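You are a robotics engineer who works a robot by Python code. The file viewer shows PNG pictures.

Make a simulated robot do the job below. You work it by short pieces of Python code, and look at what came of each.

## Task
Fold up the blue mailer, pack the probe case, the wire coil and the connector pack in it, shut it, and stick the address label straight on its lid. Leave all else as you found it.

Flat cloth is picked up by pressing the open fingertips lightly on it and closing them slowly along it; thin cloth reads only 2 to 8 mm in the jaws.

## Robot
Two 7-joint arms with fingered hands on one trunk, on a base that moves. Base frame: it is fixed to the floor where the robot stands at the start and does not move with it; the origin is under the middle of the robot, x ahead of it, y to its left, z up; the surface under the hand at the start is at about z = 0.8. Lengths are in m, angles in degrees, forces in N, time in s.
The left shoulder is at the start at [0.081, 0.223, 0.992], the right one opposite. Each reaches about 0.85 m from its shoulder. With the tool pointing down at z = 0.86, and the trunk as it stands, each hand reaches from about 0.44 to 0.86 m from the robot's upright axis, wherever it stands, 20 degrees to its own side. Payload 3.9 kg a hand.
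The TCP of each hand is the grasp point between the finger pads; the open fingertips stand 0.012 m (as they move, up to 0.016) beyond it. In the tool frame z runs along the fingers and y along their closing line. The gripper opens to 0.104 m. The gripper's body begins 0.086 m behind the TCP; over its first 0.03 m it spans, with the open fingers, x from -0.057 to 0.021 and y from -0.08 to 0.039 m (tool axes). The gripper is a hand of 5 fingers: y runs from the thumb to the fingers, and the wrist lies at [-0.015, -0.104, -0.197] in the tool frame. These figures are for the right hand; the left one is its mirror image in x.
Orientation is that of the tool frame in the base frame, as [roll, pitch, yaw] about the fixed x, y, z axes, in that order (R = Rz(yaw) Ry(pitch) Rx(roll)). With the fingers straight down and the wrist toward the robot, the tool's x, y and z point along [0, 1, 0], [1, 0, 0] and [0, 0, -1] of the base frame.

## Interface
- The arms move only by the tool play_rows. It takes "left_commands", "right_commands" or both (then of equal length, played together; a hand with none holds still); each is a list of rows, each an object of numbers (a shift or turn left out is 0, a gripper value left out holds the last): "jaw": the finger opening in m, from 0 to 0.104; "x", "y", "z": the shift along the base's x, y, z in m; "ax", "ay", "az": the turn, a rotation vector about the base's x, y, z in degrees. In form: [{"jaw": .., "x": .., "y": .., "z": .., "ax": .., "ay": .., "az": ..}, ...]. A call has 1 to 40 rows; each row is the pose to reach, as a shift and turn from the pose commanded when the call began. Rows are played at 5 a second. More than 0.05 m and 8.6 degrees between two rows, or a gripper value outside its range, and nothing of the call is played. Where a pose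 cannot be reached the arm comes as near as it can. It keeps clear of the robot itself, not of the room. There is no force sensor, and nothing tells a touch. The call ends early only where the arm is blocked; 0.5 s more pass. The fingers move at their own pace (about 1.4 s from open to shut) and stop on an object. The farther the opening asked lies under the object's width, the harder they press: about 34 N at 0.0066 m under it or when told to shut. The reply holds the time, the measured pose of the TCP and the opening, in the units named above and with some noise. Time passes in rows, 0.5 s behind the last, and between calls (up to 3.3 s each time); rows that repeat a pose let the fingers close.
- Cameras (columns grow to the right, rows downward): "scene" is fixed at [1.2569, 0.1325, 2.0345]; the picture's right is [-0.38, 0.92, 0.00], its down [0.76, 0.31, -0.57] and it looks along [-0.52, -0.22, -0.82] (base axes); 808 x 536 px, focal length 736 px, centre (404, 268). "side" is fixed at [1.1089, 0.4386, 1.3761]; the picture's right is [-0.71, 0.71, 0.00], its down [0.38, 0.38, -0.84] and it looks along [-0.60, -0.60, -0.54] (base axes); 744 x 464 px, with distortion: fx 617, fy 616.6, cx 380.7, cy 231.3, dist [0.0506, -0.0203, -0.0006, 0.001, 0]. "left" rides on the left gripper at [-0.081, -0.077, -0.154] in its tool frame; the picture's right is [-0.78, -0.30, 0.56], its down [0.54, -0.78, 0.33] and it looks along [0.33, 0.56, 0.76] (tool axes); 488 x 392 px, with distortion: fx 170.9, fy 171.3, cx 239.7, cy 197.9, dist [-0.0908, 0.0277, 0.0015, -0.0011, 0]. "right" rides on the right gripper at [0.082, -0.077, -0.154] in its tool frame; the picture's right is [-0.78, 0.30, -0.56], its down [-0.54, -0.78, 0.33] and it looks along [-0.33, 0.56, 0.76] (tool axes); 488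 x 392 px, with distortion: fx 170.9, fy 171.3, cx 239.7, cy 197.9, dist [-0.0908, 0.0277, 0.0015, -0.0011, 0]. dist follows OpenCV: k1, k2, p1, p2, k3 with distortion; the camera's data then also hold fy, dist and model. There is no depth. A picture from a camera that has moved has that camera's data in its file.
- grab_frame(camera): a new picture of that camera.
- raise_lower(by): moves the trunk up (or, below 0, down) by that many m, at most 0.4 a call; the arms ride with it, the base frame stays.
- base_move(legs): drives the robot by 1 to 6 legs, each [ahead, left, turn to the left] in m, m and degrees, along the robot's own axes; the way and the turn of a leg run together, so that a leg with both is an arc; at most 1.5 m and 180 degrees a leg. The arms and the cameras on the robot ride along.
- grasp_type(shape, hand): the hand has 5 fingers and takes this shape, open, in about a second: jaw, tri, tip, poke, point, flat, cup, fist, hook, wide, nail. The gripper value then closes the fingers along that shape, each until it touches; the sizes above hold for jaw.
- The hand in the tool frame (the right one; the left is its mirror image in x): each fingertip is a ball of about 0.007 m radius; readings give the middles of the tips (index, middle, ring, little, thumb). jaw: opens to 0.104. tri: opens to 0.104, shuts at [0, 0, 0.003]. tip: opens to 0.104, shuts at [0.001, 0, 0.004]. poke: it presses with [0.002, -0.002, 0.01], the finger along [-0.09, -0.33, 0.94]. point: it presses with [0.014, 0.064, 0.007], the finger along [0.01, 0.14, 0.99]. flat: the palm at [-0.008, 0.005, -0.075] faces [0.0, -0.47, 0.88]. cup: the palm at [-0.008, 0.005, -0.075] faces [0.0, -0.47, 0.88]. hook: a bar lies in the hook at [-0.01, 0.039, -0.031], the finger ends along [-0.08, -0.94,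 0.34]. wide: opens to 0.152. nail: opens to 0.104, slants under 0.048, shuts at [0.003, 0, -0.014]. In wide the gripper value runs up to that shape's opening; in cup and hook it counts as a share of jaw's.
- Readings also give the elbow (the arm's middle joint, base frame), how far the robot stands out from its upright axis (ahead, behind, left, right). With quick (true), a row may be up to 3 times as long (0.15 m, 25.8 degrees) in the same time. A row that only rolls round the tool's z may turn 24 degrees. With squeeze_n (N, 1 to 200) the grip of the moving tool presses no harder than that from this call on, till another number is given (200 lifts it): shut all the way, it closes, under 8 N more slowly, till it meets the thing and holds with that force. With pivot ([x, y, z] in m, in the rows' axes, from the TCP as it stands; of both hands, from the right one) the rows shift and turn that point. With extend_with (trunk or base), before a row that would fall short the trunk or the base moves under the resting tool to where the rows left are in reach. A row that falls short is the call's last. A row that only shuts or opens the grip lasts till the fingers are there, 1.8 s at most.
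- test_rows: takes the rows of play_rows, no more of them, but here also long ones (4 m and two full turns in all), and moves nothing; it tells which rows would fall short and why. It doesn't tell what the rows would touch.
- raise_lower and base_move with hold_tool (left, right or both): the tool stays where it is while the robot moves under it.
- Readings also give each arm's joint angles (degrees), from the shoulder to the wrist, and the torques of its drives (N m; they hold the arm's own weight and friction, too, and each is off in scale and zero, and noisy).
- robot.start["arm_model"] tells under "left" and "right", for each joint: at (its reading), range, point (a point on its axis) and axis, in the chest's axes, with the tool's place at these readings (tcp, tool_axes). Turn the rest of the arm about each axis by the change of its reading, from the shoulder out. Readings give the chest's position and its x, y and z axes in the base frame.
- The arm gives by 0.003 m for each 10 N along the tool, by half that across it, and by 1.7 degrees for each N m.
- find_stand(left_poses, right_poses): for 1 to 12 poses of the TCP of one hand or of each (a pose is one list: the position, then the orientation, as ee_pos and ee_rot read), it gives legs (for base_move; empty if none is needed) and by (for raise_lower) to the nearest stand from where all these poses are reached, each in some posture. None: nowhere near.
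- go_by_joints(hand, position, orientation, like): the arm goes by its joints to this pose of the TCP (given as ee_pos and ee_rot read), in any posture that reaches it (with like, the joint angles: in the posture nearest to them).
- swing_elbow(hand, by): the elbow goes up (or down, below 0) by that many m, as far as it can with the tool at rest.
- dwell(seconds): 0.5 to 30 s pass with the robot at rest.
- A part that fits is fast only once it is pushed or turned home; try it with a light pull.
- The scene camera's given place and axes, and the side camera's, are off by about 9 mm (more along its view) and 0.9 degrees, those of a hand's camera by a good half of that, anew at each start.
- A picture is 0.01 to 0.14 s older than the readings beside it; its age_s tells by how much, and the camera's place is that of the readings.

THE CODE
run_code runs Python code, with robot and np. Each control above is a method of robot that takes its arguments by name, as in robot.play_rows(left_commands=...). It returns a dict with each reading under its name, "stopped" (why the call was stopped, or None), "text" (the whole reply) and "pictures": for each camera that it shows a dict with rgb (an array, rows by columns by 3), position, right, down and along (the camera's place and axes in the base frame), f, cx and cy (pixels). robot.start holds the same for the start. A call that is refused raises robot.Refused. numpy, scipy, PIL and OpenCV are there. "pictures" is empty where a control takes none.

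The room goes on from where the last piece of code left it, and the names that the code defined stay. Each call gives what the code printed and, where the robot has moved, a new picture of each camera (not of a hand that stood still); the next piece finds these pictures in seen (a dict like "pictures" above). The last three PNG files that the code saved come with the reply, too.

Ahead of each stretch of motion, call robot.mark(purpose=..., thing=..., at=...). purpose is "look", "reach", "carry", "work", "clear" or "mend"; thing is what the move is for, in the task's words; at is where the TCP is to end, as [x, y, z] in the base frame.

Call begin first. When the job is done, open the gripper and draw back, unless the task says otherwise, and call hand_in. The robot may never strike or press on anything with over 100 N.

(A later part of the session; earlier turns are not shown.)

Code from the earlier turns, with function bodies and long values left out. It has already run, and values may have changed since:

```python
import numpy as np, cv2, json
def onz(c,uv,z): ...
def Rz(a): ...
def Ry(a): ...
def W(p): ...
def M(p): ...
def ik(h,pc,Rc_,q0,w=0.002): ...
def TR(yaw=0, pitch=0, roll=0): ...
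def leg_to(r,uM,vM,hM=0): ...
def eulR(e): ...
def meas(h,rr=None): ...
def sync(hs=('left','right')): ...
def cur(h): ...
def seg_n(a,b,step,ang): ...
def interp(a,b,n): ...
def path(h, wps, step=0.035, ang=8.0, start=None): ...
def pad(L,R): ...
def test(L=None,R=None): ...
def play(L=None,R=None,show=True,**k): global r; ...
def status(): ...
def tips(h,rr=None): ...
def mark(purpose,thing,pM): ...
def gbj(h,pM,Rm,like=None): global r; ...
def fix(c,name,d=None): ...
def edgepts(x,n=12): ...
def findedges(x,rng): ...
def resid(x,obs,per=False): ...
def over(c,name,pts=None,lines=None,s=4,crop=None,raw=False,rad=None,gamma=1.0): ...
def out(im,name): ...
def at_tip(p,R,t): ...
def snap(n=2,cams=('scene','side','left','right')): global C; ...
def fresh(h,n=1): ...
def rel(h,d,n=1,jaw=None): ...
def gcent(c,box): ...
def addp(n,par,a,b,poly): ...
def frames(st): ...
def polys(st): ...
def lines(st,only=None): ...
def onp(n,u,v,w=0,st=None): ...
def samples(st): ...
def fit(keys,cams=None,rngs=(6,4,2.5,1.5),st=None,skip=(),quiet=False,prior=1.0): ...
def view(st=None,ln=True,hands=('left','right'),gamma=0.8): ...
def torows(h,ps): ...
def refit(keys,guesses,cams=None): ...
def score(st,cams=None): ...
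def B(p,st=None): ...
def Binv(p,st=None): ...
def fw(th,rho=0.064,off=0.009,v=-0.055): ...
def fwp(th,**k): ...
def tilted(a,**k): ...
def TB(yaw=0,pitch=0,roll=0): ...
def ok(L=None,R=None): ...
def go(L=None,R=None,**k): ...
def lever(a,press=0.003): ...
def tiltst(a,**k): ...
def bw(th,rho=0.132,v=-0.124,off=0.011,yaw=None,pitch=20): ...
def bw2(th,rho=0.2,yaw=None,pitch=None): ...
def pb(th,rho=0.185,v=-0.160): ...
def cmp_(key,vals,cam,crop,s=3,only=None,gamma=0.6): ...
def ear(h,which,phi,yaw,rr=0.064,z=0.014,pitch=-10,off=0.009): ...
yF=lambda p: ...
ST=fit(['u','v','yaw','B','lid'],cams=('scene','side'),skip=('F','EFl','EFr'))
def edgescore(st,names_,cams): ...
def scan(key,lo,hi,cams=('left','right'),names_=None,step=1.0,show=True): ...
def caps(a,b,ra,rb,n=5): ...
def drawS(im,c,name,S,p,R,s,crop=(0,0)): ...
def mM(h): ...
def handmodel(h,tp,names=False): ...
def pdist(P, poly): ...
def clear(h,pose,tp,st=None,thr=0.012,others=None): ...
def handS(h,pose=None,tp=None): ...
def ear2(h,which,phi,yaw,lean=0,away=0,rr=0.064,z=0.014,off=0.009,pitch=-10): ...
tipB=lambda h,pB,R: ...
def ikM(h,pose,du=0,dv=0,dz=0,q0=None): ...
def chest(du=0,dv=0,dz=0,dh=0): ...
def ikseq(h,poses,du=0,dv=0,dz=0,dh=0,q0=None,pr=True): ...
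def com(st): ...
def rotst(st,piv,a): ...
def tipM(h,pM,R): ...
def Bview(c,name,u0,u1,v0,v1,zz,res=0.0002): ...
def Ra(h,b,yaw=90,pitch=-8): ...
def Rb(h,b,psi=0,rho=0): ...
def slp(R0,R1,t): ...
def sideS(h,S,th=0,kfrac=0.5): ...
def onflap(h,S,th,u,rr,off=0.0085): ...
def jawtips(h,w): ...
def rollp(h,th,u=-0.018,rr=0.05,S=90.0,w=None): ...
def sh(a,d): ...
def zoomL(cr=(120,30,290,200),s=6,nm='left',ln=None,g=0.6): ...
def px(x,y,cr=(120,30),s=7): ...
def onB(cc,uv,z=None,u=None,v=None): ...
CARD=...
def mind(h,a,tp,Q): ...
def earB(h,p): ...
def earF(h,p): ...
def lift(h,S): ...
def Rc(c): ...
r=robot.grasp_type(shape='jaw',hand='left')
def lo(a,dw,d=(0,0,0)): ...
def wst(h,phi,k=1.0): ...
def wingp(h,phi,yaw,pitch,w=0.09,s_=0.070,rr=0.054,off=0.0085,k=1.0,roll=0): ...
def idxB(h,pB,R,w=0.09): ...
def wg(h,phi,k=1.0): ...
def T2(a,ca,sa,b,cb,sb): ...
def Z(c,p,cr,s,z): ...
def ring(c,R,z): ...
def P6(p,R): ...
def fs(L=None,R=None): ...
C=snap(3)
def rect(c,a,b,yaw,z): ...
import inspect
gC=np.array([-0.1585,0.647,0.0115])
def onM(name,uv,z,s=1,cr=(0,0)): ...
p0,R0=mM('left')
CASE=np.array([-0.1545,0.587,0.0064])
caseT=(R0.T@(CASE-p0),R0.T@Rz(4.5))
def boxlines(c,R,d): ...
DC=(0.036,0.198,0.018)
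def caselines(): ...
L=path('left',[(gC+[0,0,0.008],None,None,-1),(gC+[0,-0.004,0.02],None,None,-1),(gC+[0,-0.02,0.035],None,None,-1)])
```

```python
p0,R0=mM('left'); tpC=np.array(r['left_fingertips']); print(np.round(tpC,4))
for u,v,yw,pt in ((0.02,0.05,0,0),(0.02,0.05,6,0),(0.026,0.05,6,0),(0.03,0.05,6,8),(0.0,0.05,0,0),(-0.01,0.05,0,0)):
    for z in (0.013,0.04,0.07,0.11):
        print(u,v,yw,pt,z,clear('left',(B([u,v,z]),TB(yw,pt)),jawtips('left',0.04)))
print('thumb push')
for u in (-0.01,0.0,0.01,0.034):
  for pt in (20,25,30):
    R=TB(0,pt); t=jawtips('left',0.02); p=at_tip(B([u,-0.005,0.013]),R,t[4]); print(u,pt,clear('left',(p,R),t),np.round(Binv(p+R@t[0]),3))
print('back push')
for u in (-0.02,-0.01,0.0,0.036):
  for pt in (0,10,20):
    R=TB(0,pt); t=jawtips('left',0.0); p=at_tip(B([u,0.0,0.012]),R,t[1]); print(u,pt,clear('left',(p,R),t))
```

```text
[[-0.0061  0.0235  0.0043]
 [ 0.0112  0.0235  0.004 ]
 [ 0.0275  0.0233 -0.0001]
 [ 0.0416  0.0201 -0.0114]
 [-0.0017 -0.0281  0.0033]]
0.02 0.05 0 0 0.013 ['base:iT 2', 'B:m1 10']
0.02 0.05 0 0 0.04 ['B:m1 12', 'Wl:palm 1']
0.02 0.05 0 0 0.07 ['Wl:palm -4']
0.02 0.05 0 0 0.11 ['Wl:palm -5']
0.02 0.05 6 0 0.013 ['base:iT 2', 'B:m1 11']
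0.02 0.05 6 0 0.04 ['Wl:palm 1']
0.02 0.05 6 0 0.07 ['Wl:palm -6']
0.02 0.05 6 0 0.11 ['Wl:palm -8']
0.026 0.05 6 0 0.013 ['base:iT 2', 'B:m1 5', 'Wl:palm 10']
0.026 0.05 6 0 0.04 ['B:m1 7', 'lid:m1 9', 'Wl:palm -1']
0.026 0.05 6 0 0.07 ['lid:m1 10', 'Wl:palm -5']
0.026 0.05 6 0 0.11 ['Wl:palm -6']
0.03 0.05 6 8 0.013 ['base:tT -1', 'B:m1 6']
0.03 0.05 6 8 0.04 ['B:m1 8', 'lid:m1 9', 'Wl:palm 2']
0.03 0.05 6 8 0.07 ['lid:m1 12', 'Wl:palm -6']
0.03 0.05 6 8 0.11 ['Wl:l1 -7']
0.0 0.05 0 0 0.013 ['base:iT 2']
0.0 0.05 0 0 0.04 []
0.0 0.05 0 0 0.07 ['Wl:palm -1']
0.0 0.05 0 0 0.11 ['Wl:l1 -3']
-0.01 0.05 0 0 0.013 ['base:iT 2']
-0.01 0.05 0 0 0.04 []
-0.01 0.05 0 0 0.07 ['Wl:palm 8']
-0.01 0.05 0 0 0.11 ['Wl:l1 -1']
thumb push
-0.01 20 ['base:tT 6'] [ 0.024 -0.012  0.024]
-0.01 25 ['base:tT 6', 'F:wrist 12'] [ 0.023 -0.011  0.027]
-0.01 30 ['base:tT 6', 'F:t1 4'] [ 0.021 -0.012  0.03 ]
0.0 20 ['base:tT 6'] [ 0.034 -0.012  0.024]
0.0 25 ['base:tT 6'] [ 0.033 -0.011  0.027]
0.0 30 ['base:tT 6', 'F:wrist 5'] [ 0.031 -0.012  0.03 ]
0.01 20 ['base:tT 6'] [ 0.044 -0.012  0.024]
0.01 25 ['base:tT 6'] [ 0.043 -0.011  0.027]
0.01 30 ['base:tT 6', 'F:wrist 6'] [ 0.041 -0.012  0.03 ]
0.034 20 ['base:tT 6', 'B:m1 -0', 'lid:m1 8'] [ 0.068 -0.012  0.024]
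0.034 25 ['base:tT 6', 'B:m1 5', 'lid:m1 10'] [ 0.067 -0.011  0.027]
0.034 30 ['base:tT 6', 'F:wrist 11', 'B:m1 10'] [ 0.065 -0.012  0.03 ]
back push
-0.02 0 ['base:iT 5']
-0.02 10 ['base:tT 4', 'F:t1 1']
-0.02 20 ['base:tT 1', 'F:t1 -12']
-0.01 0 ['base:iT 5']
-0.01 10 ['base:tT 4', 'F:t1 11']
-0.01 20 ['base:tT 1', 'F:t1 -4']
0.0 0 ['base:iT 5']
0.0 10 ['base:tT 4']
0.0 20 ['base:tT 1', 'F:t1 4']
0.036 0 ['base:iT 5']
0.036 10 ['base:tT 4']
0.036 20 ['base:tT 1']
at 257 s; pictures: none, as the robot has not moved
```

```python
tp=jawtips('left',0.036)
L=path('left',[([-0.16,0.52,0.07],TR(4.5),None,0.04),([-0.155,0.33,0.115],TR(5),None,0.048),([-0.125,0.14,0.125],TB(0),None,0.048),(B([-0.034,0.075,0.122]),TB(0),None,0.045),(B([-0.03,0.044,0.115]),TB(0),None,0.02)])
SR=handS('right',mM('right'),r['right_fingertips'])
for a in L:
    cs=np.vstack(boxlines(a[0]+a[1]@caseT[0],a[1]@caseT[1],DC))
    print(np.round(a[0],3),'card %.3f'%mind('left',a,tp,CARD),'case-card %.3f'%np.linalg.norm(cs[:,None]-CARD[None,:,:3],axis=2).min(),clear('left',a,tp,others={'R':SR}))
o=ikseq('left',L); print(ok(L,None))
```

```text
[-0.159  0.591  0.054] card 0.062 case-card 0.053 []
[-0.16   0.556  0.062] card 0.063 case-card 0.055 []
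[-0.16  0.52  0.07] card 0.065 case-card 0.063 []
[-0.159  0.482  0.079] card 0.065 case-card 0.086 []
[-0.158  0.444  0.088] card 0.066 case-card 0.086 []
[-0.157  0.406  0.097] card 0.067 case-card 0.087 []
[-0.156  0.368  0.106] card 0.069 case-card 0.088 []
[-0.155  0.33   0.115] card 0.080 case-card 0.091 []
[-0.149  0.292  0.117] card 0.091 case-card 0.101 []
[-0.143  0.254  0.119] card 0.110 case-card 0.122 []
[-0.137  0.216  0.121] card 0.137 case-card 0.150 []
[-0.131  0.178  0.123] card 0.167 case-card 0.182 []
[-0.125  0.14   0.125] card 0.199 case-card 0.216 []
[-0.119  0.106  0.124] card 0.229 case-card 0.247 []
[-0.114  0.072  0.124] card 0.260 case-card 0.279 []
[-0.108  0.038  0.123] card 0.292 case-card 0.311 []
[-0.103  0.004  0.122] card 0.324 case-card 0.344 []
[-0.099 -0.012  0.119] card 0.338 case-card 0.358 []
[-0.096 -0.027  0.116] card 0.353 case-card 0.373 []
left max err 0 mm 0.0 deg qmin [20, 9, -67, 87, 17, -105, -2] qmax [55, 94, -46, 130, 96, -21, 74]
True
at 257 s; pictures: scene, side
```

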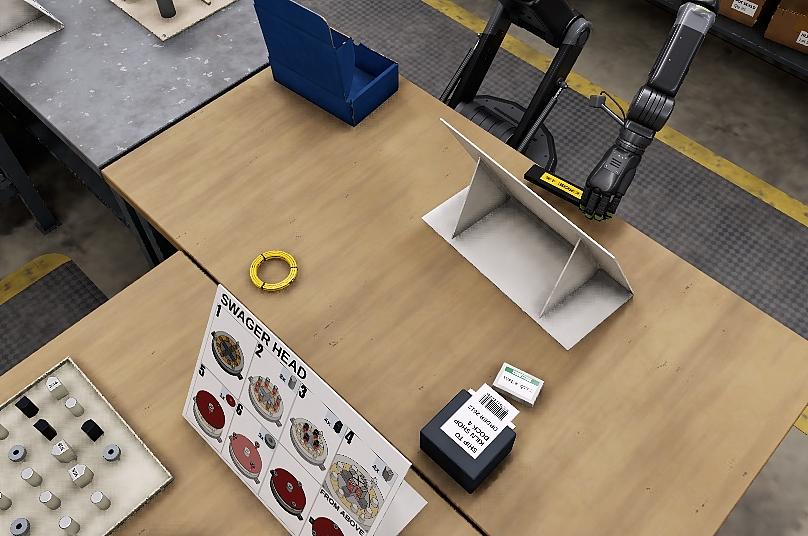

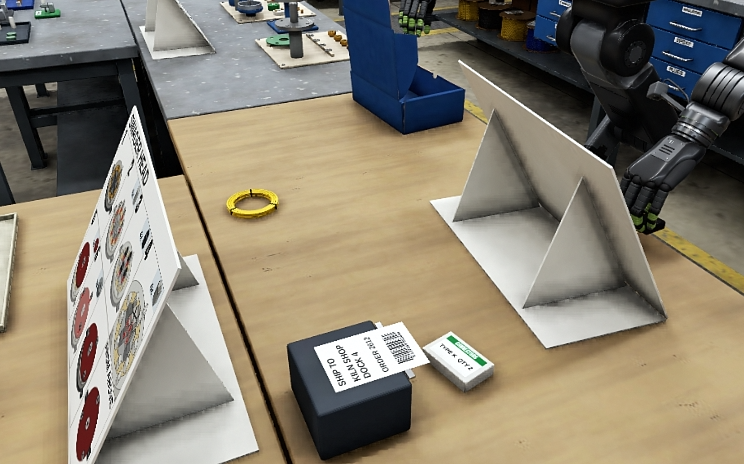

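```python
Lrest=L[9:]
play(L[:9],None)
snap(1,('left','side','scene'))
out(over(C['left'],'left',s=3,gamma=0.8,lines=caselines()),'c.png')
out(over(C['side'],'side',s=5,gamma=0.8,crop=(330,0,620,180),lines=caselines()),'b.png')
```

```text
t 259.4 stopped: None
left M [-0.147, 0.2913, 0.1197] err mm [2.0, -0.7, 2.7] deg [-0.1, 0.3, -0.1] w 0.0311 jaw q [37, 70, -47, 131, 38, -74, 63] tau [6.81, 6.86, 5.99, 2.13, -0.92, 0.42, 0.09] elb [-0.48, 0.53, 0.32]
right M [-0.1888, -0.2409, 0.138] err mm [2.9, 1.0, 2.6] deg [0.1, -0.1, -0.1] w 0.0879 jaw q [70, 86, -88, 130, 78, -28, -4] tau [7.06, 2.54, 6.71, 2.76, 0.33, 1.08, -0.14] elb [-0.54, -0.55, 0.39]
at 259 s; pictures: scene, left, side, c.png, b.png
```

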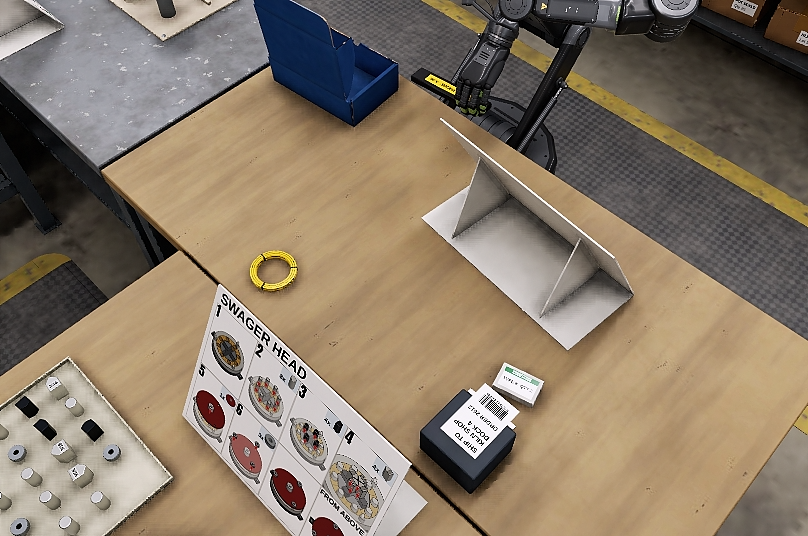

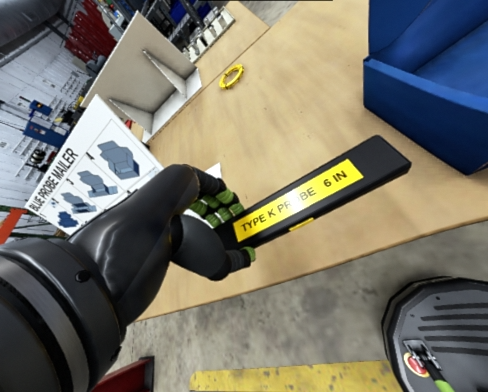

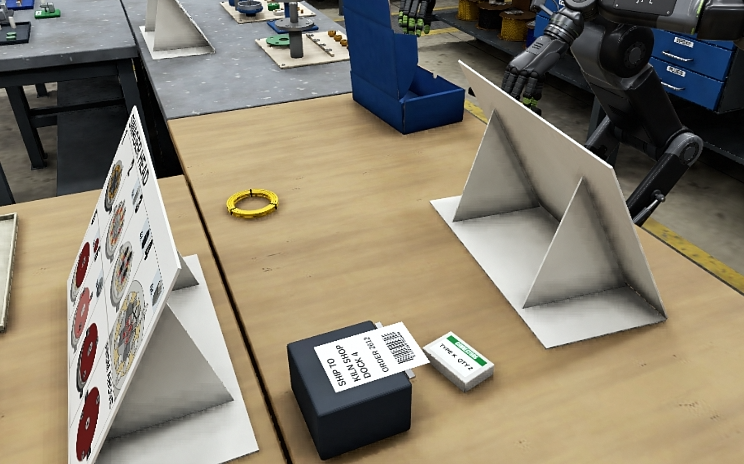

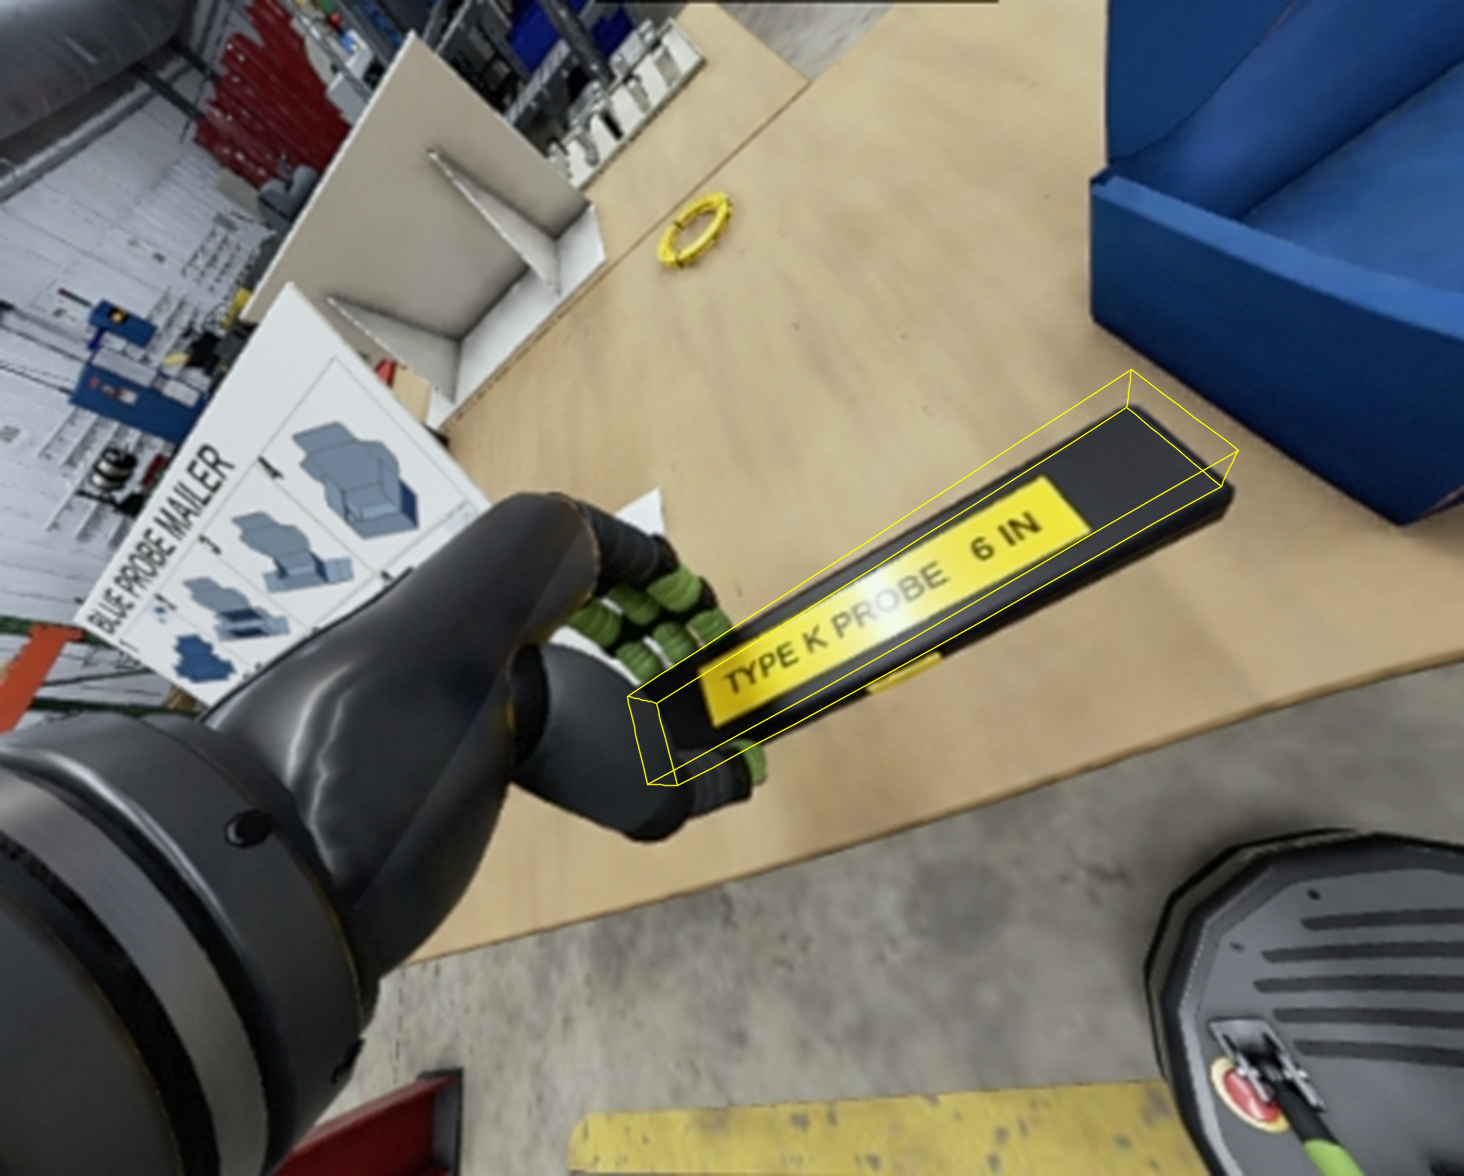

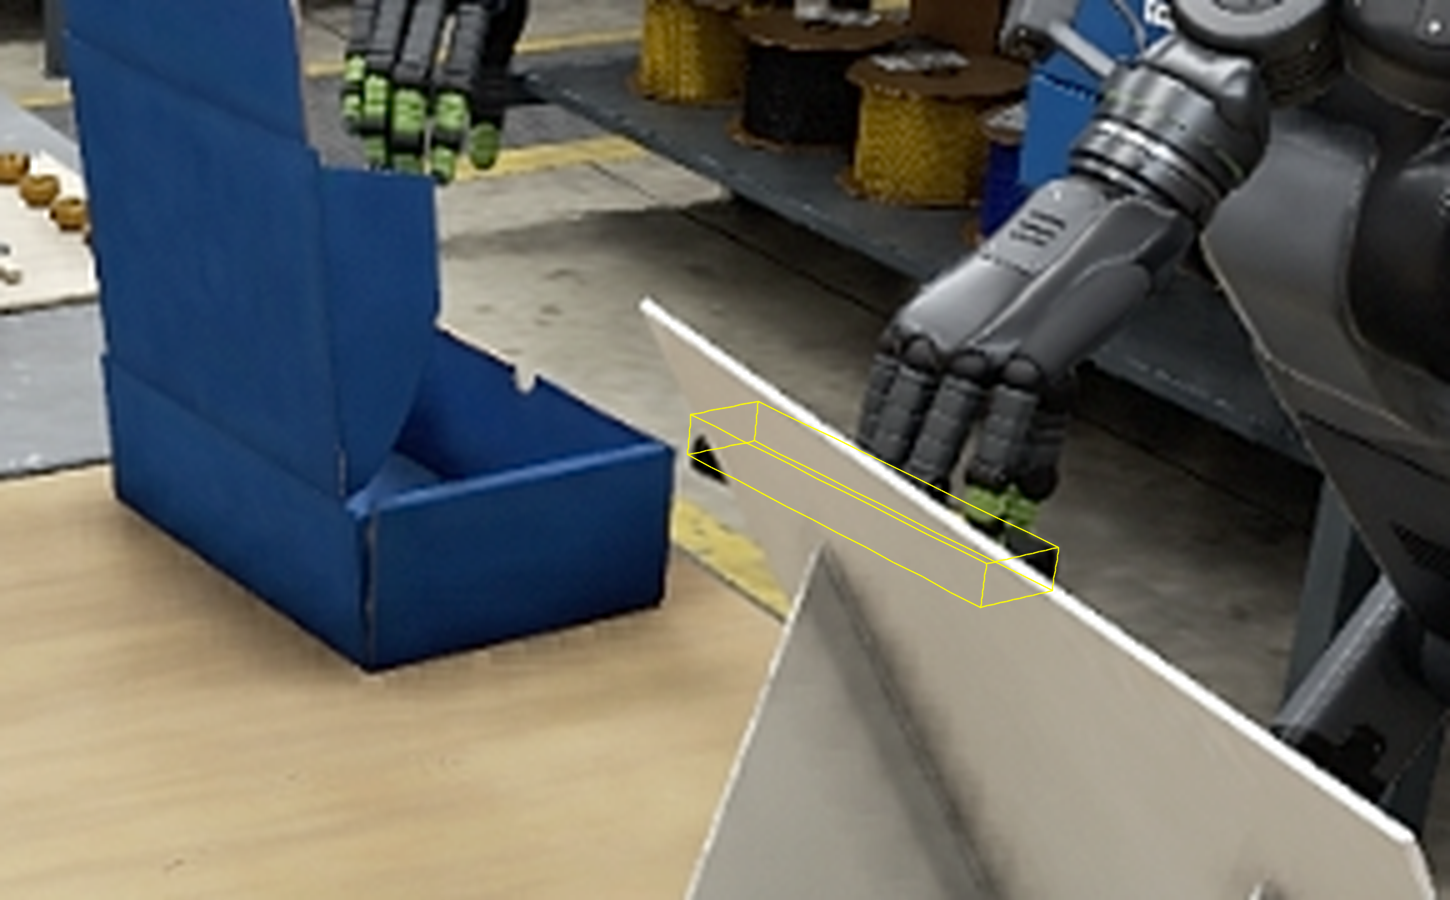

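```python
play(Lrest,None)
snap(2)
out(over(C['left'],'left',s=3,gamma=0.6,lines=caselines()+lines(ST)),'c.png')
out(over(C['right'],'right',s=3,gamma=0.6,lines=caselines()+lines(ST)),'a.png')
out(over(C['side'],'side',s=5,gamma=0.8,crop=(330,0,620,180),lines=caselines()),'b.png')
```

```text
t 262.7 stopped: None
left M [-0.0937, -0.0253, 0.1147] err mm [2.1, 1.4, -0.8] deg [-0.5, 0.0, -0.1] w 0.0311 jaw q [55, 10, -66, 104, 17, -104, 74] tau [11.46, -2.1, 5.14, 3.7, -1.01, 0.26, 0.04] elb [-0.3, 0.26, 0.22]
right M [-0.189, -0.2421, 0.1356] err mm [2.7, -0.2, 0.2] deg [0.1, 0.0, -0.1] w 0.0879 jaw q [70, 86, -88, 130, 78, -28, -3] tau [7.45, 3.03, 6.15, 2.51, 0.46, 0.96, -0.14] elb [-0.54, -0.55, 0.39]
at 263 s; pictures: scene, left, side, c.png, a.png, b.png
```

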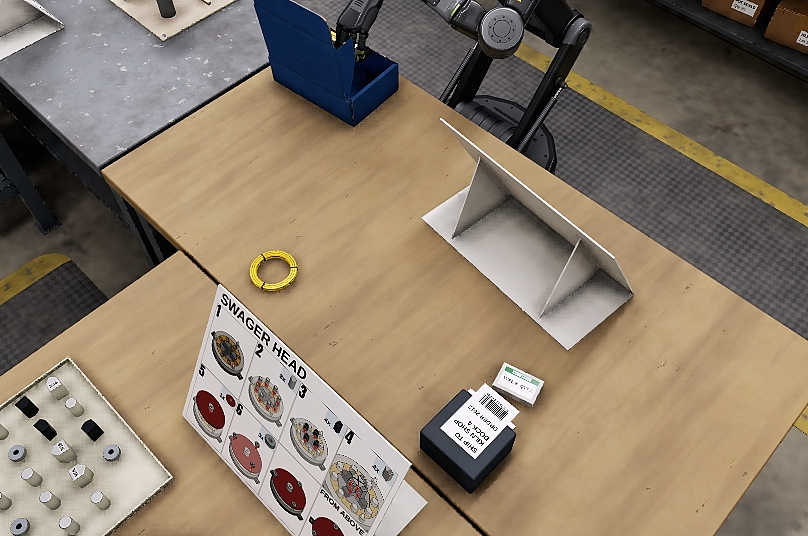

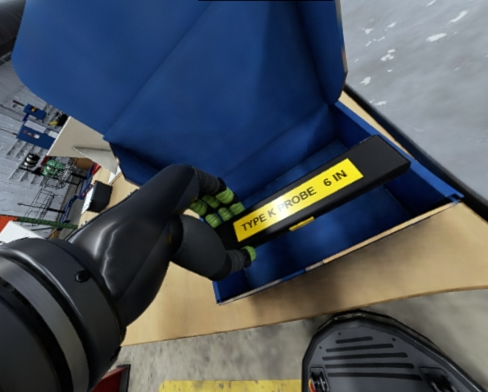

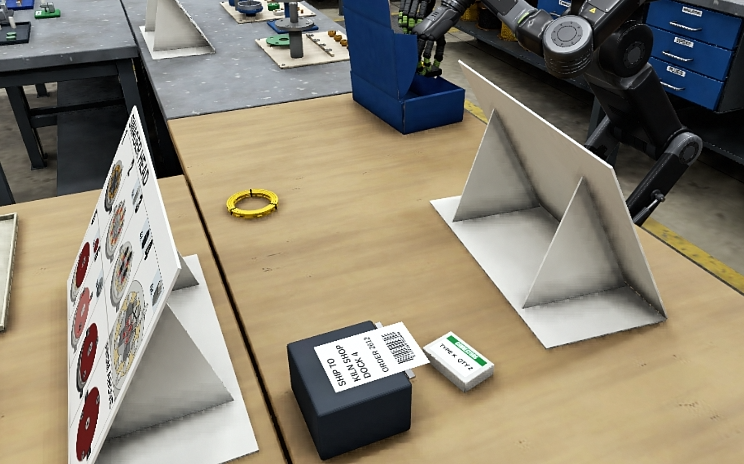

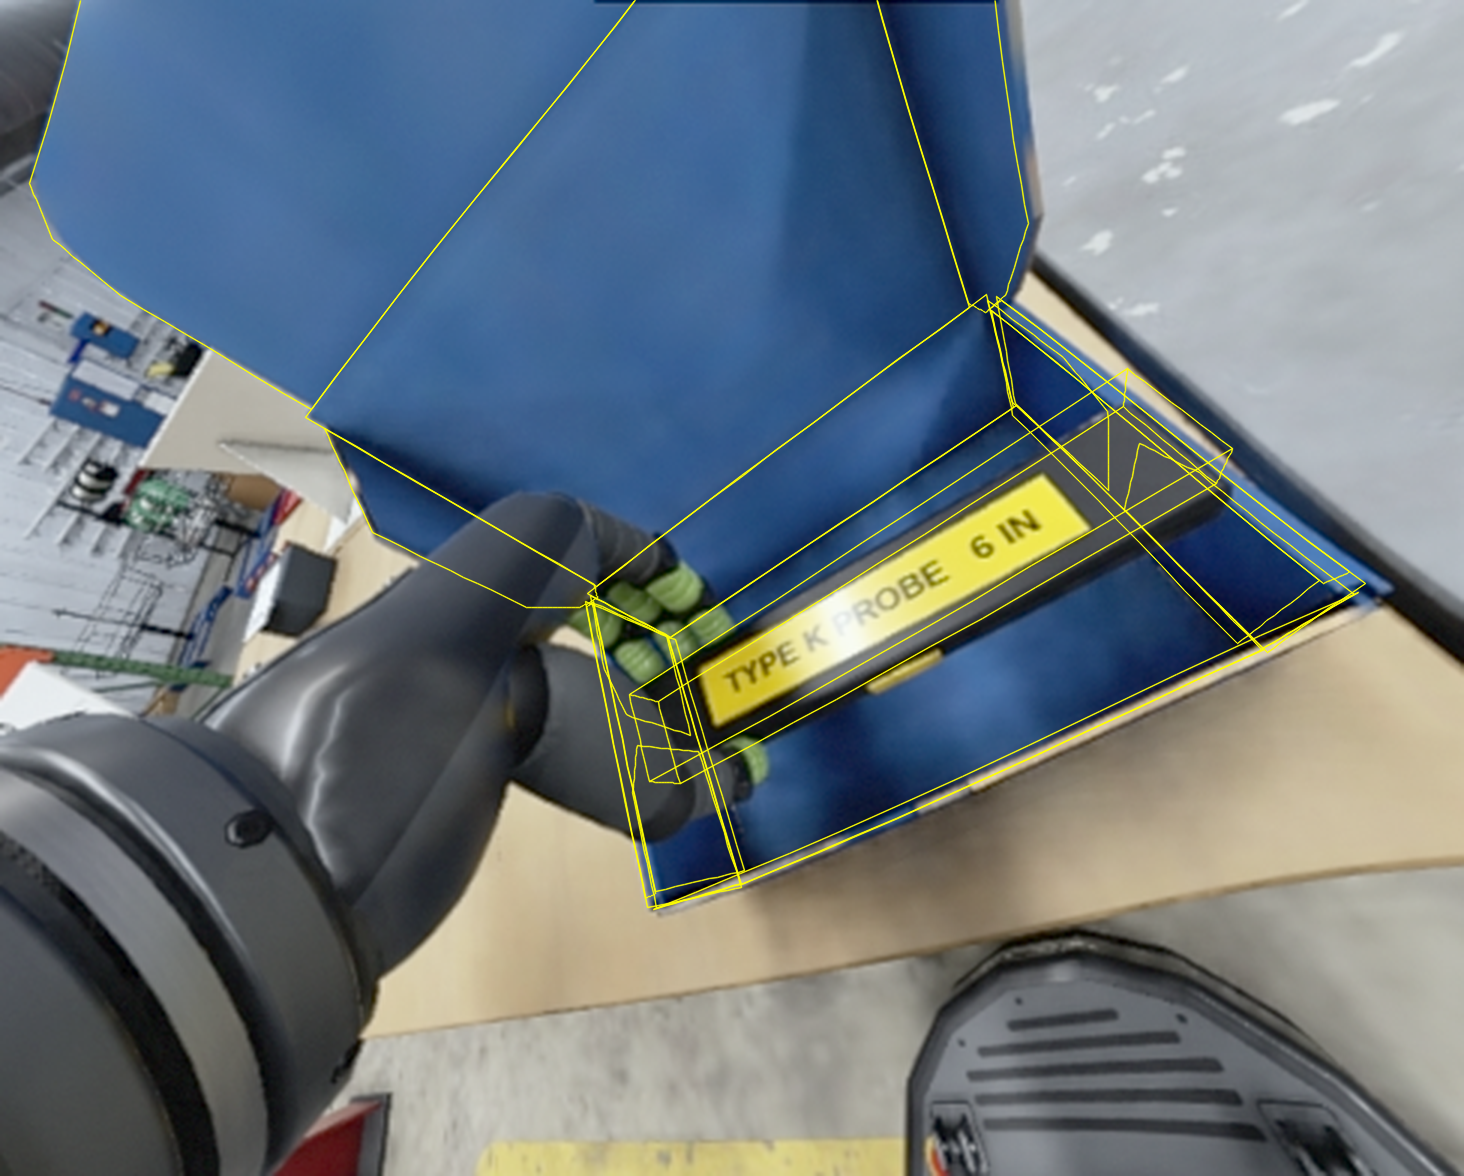

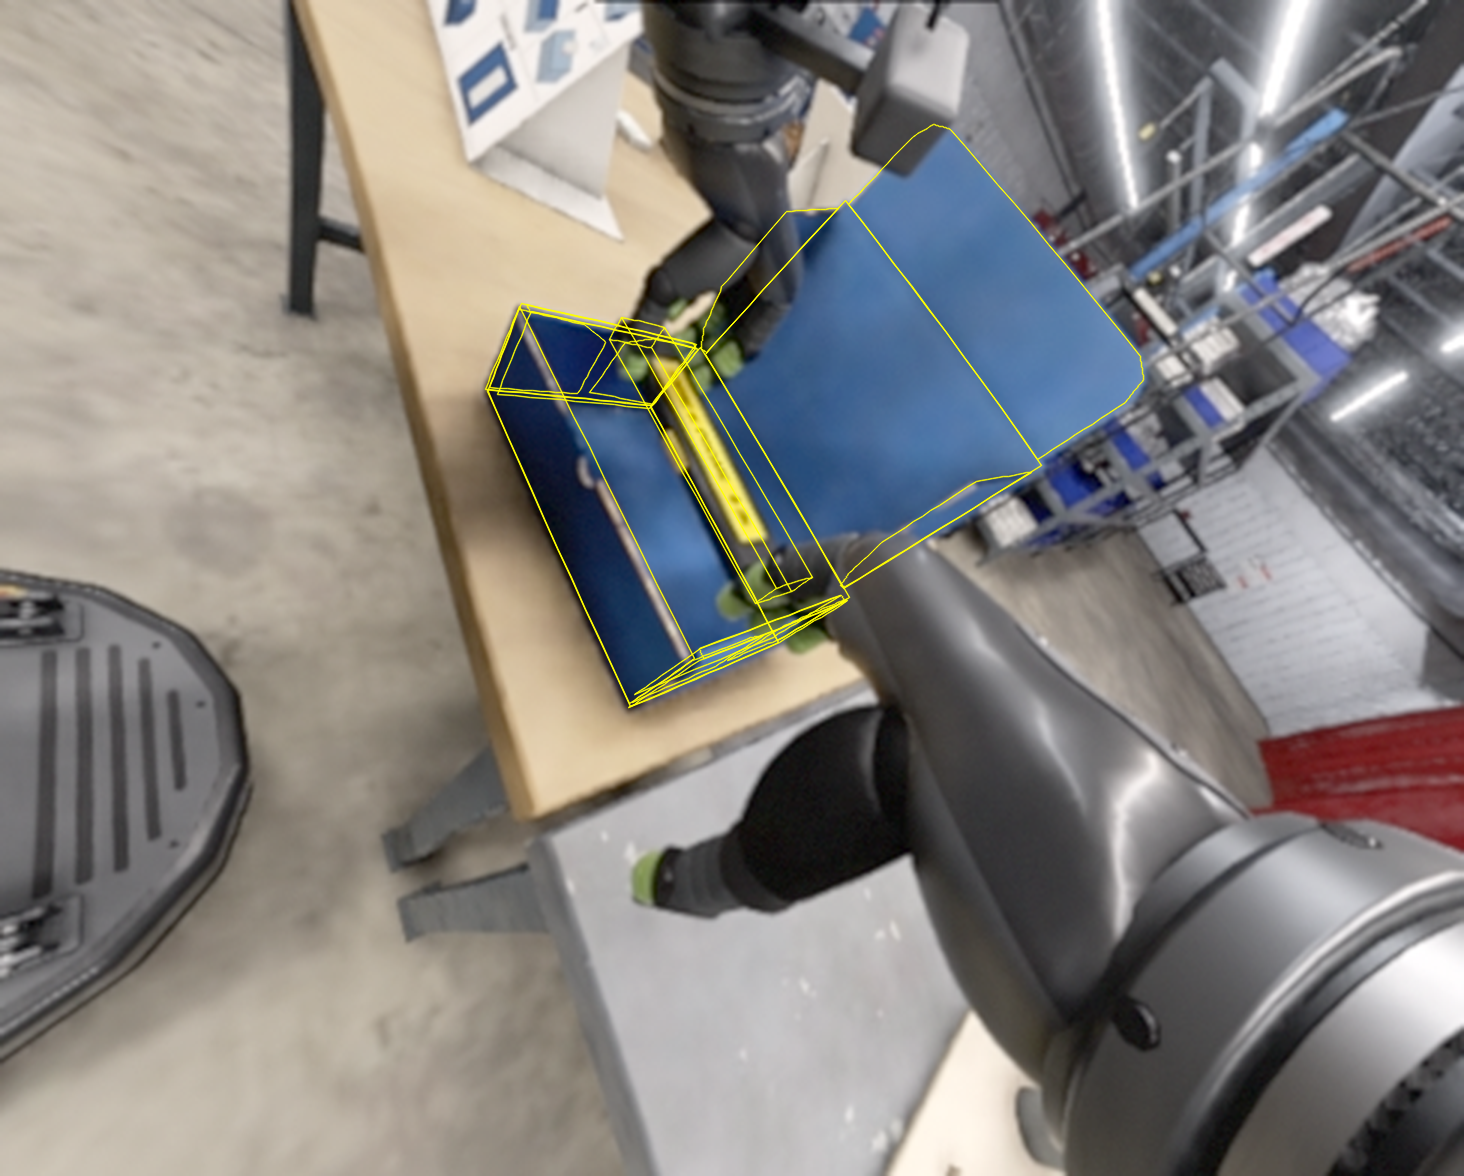

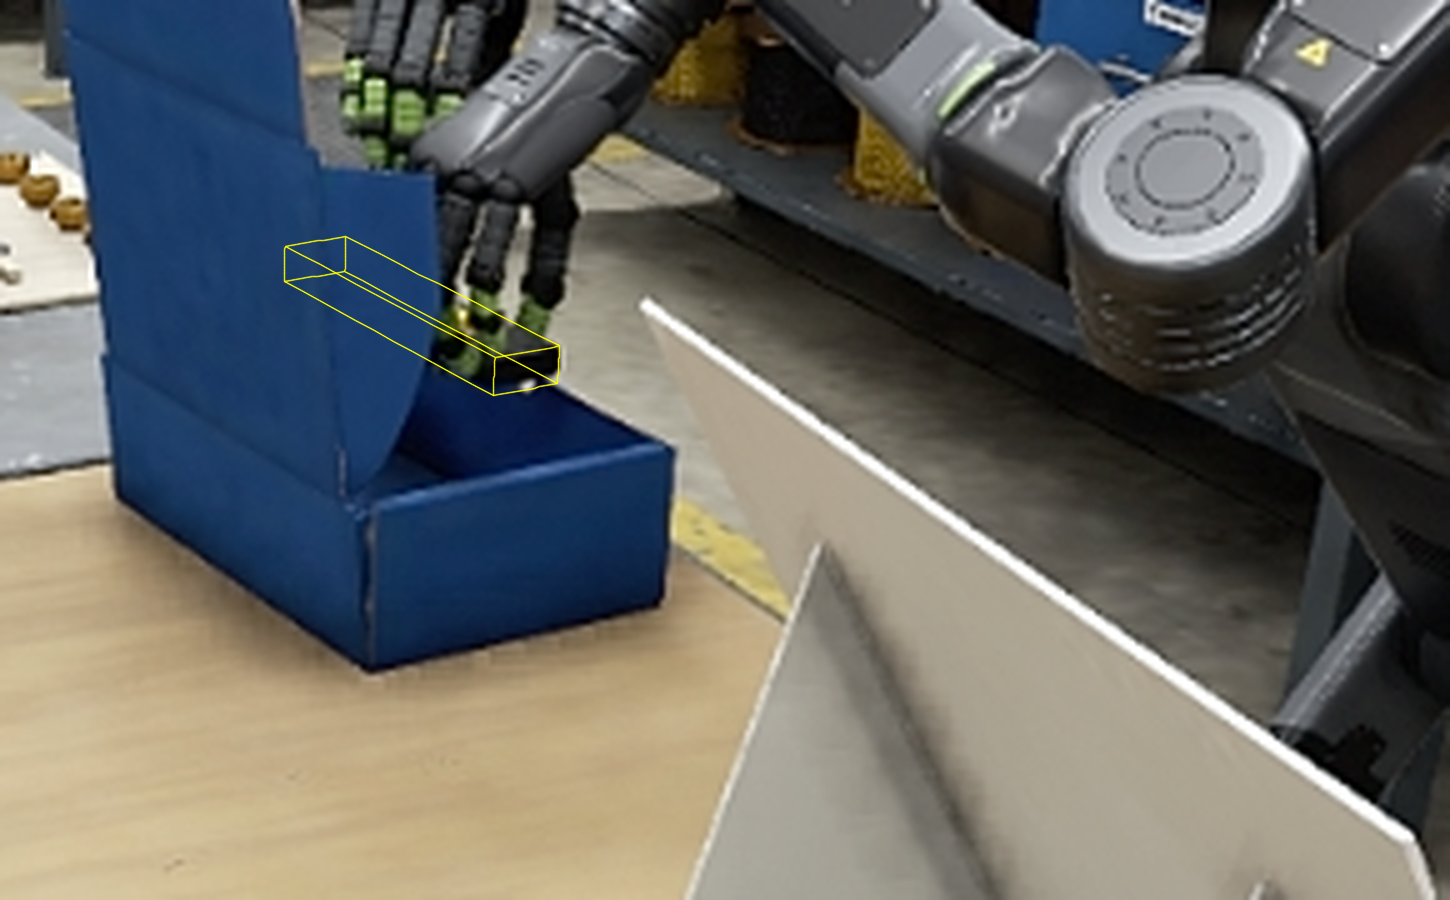

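```python
L1=path('left',[(B([-0.027,0.046,0.085]),TB(1),None,-1),(B([-0.018,0.046,0.055]),TB(2),None,-1),(B([0.002,0.046,0.036]),TB(4),None,-1),(B([0.018,0.046,0.029]),TB(5),None,-1),(B([0.02,0.046,0.02]),TB(5),None,-1),(B([0.02,0.046,0.0135]),TB(5),None,-1),(None,None,0.048,-1)])
def thB(pB,R,w): return (at_tip(B(pB),R,jawtips('left',w)[4]),R,w)
print(np.round(Binv(L1[-1][0]+L1[-1][1]@jawtips('left',0.048)[4]),4))
L2=path('left',[thB([-0.012,0.04,0.014],TB(3,8),0.048)+(-1,),thB([-0.011,0.025,0.014],TB(1,16),0.046)+(-1,),thB([-0.008,0.005,0.0125],TB(0,24),0.036)+(-1,),thB([0.002,-0.012,0.012],TB(0,26),0.026)+(-1,),thB([0.018,-0.014,0.012],TB(0,27),0.022)+(-1,),thB([0.032,-0.014,0.012],TB(0,27),0.022)+(-1,)],start=L1[-1])
for a in L1+L2:
    t=jawtips('left',max(a[2],0.036) if a[2]==0 else a[2])
    print(np.round(Binv(a[0]),3),a[2],'idx',np.round(Binv(a[0]+a[1]@t[0]),3),clear('left',a,t,others={'R':SR}))
o=ikseq('left',L1+L2); print(np.round(o[:,:7])); print(ok(L1+L2,None)); print([j['range'] for j in robot.start['arm_model']['left']['joints']] if 'joints' in robot.start['arm_model']['left'] else robot.start['arm_model']['left'].keys())
```

```text
[-0.0119  0.0432  0.0108]
[-0.027  0.046  0.085] 0.0 idx [-0.002  0.04   0.081] []
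[-0.018  0.046  0.055] 0.0 idx [0.008 0.04  0.051] []
[0.002 0.046 0.036] 0.0 idx [0.028 0.041 0.032] []
[0.018 0.046 0.029] 0.0 idx [0.044 0.042 0.025] ['Wl:palm 9']
[0.02  0.046 0.02 ] 0.0 idx [0.046 0.042 0.016] ['base:iT 9']
[0.02  0.046 0.014] 0.0 idx [0.046 0.042 0.01 ] ['base:iT 2', 'B:m1 12']
[0.02  0.046 0.014] 0.048 idx [0.052 0.042 0.01 ] ['base:iT 2', 'B:m1 9']
[0.019 0.042 0.021] 0.048 idx [0.051 0.037 0.022] ['base:tT 7']
[0.018 0.026 0.025] 0.046 idx [0.048 0.02  0.03 ] ['base:tT 7']
[0.015 0.005 0.026] 0.036 idx [ 0.039 -0.002  0.032] ['base:tT 6', 'R:cam 24']
[ 0.02  -0.012  0.024] 0.026 idx [ 0.04  -0.019  0.029] ['base:tT 5', 'R:cam 9']
[ 0.034 -0.014  0.023] 0.022 idx [ 0.052 -0.02   0.028] ['base:tT 5', 'R:cam 9']
[ 0.048 -0.014  0.023] 0.022 idx [ 0.066 -0.021  0.028] ['base:tT 5', 'B:m1 7', 'lid:m1 11', 'R:cam 14']
left max err 0 mm 0.0 deg qmin [48, 1, -83, 76, -18, -100, 75] qmax [52, 10, -68, 101, 14, -79, 90]
[[  52.   10.  -68.  101.   14. -100.   75.]
 [  51.   10.  -70.   97.   12.  -96.   76.]
 [  51.    9.  -70.   90.   11.  -92.   76.]
 [  51.    8.  -69.   86.   11.  -89.   76.]
 [  51.    8.  -70.   85.   11.  -88.   76.]
 [  50.    8.  -70.   84.   11.  -87.   77.]
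 [  50.    8.  -70.   84.   11.  -87.   77.]
 [  50.    9.  -74.   88.    3.  -86.   80.]
 [  49.    7.  -78.   88.   -6.  -85.   83.]
 [  48.    5.  -82.   86.  -16.  -85.   88.]
 [  48.    2.  -83.   82.  -18.  -84.   90.]
 [  49.    1.  -83.   79.  -18.  -82.   90.]
 [  50.    1.  -83.   76.  -17.  -79.   90.]]
True
dict_keys(['at', 'range', 'point', 'axis', 'slides', 'tcp', 'tool_axes'])
at 263 s; pictures: scene, side
```

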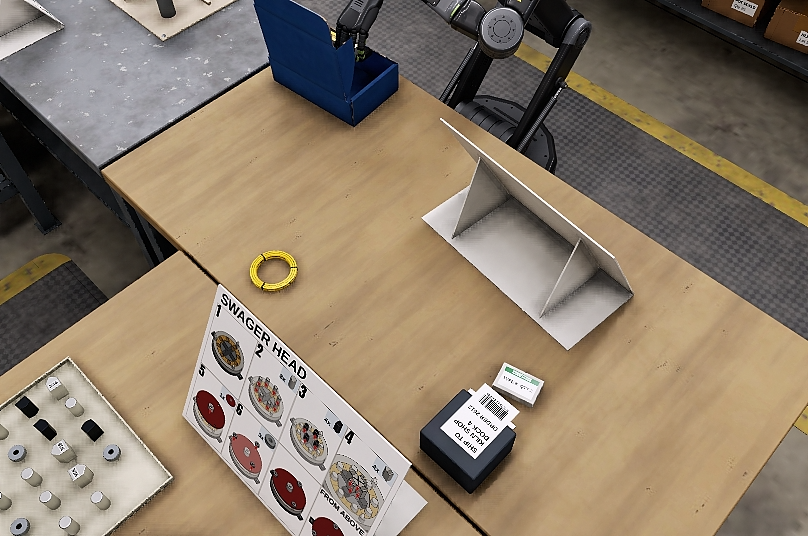

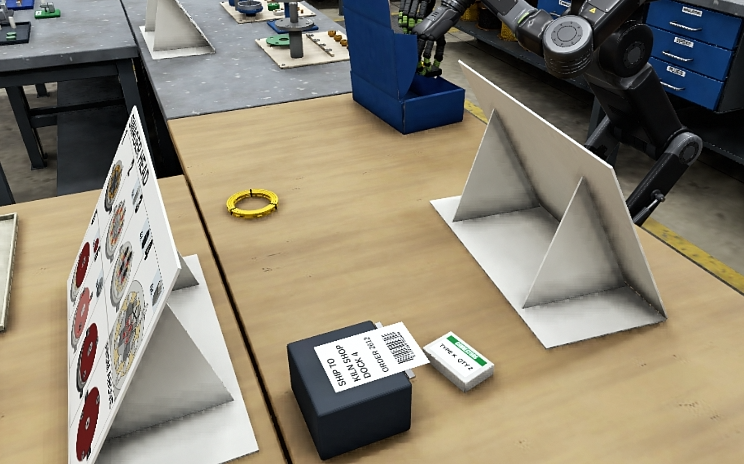

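```python
print(robot.start['arm_model']['left']['range'])
pr,Rr,_=cur('right')
R1=path('right',[(pr+[0.0,-0.05,0.008],None,None,-5)])
go(L1,R1)
snap(2)
out(over(C['left'],'left',s=3,gamma=0.6,lines=caselines()),'c.png')
out(over(C['right'],'right',s=3,gamma=0.6,lines=lines(ST)),'a.png')
```

```text
[[-66.0, 170.0], [-23.0, 147.0], [-147.0, 147.0], [2.0, 144.0], [-164.0, 164.0], [-115.0, 115.0], [-172.0, 172.0]]
t 266.0 stopped: None
left M [-0.0437, -0.0179, 0.015] err mm [2.6, 1.9, 1.0] deg [-0.0, 0.2, -0.0] w 0.0477 jaw q [50, 8, -69, 85, 11, -88, 76] tau [12.31, -2.63, 4.45, 3.9, -1.01, 0.2, -0.02] elb [-0.32, 0.25, 0.2]
right M [-0.1897, -0.2914, 0.1433] err mm [2.0, 0.5, -0.1] deg [0.1, -0.1, -0.2] w 0.0879 jaw q [70, 92, -86, 125, 99, -29, -26] tau [6.19, 3.26, 6.78, 1.76, 0.64, 0.84, -0.11] elb [-0.56, -0.55, 0.4]
at 266 s; pictures: scene, right, left, side, c.png, a.png
```

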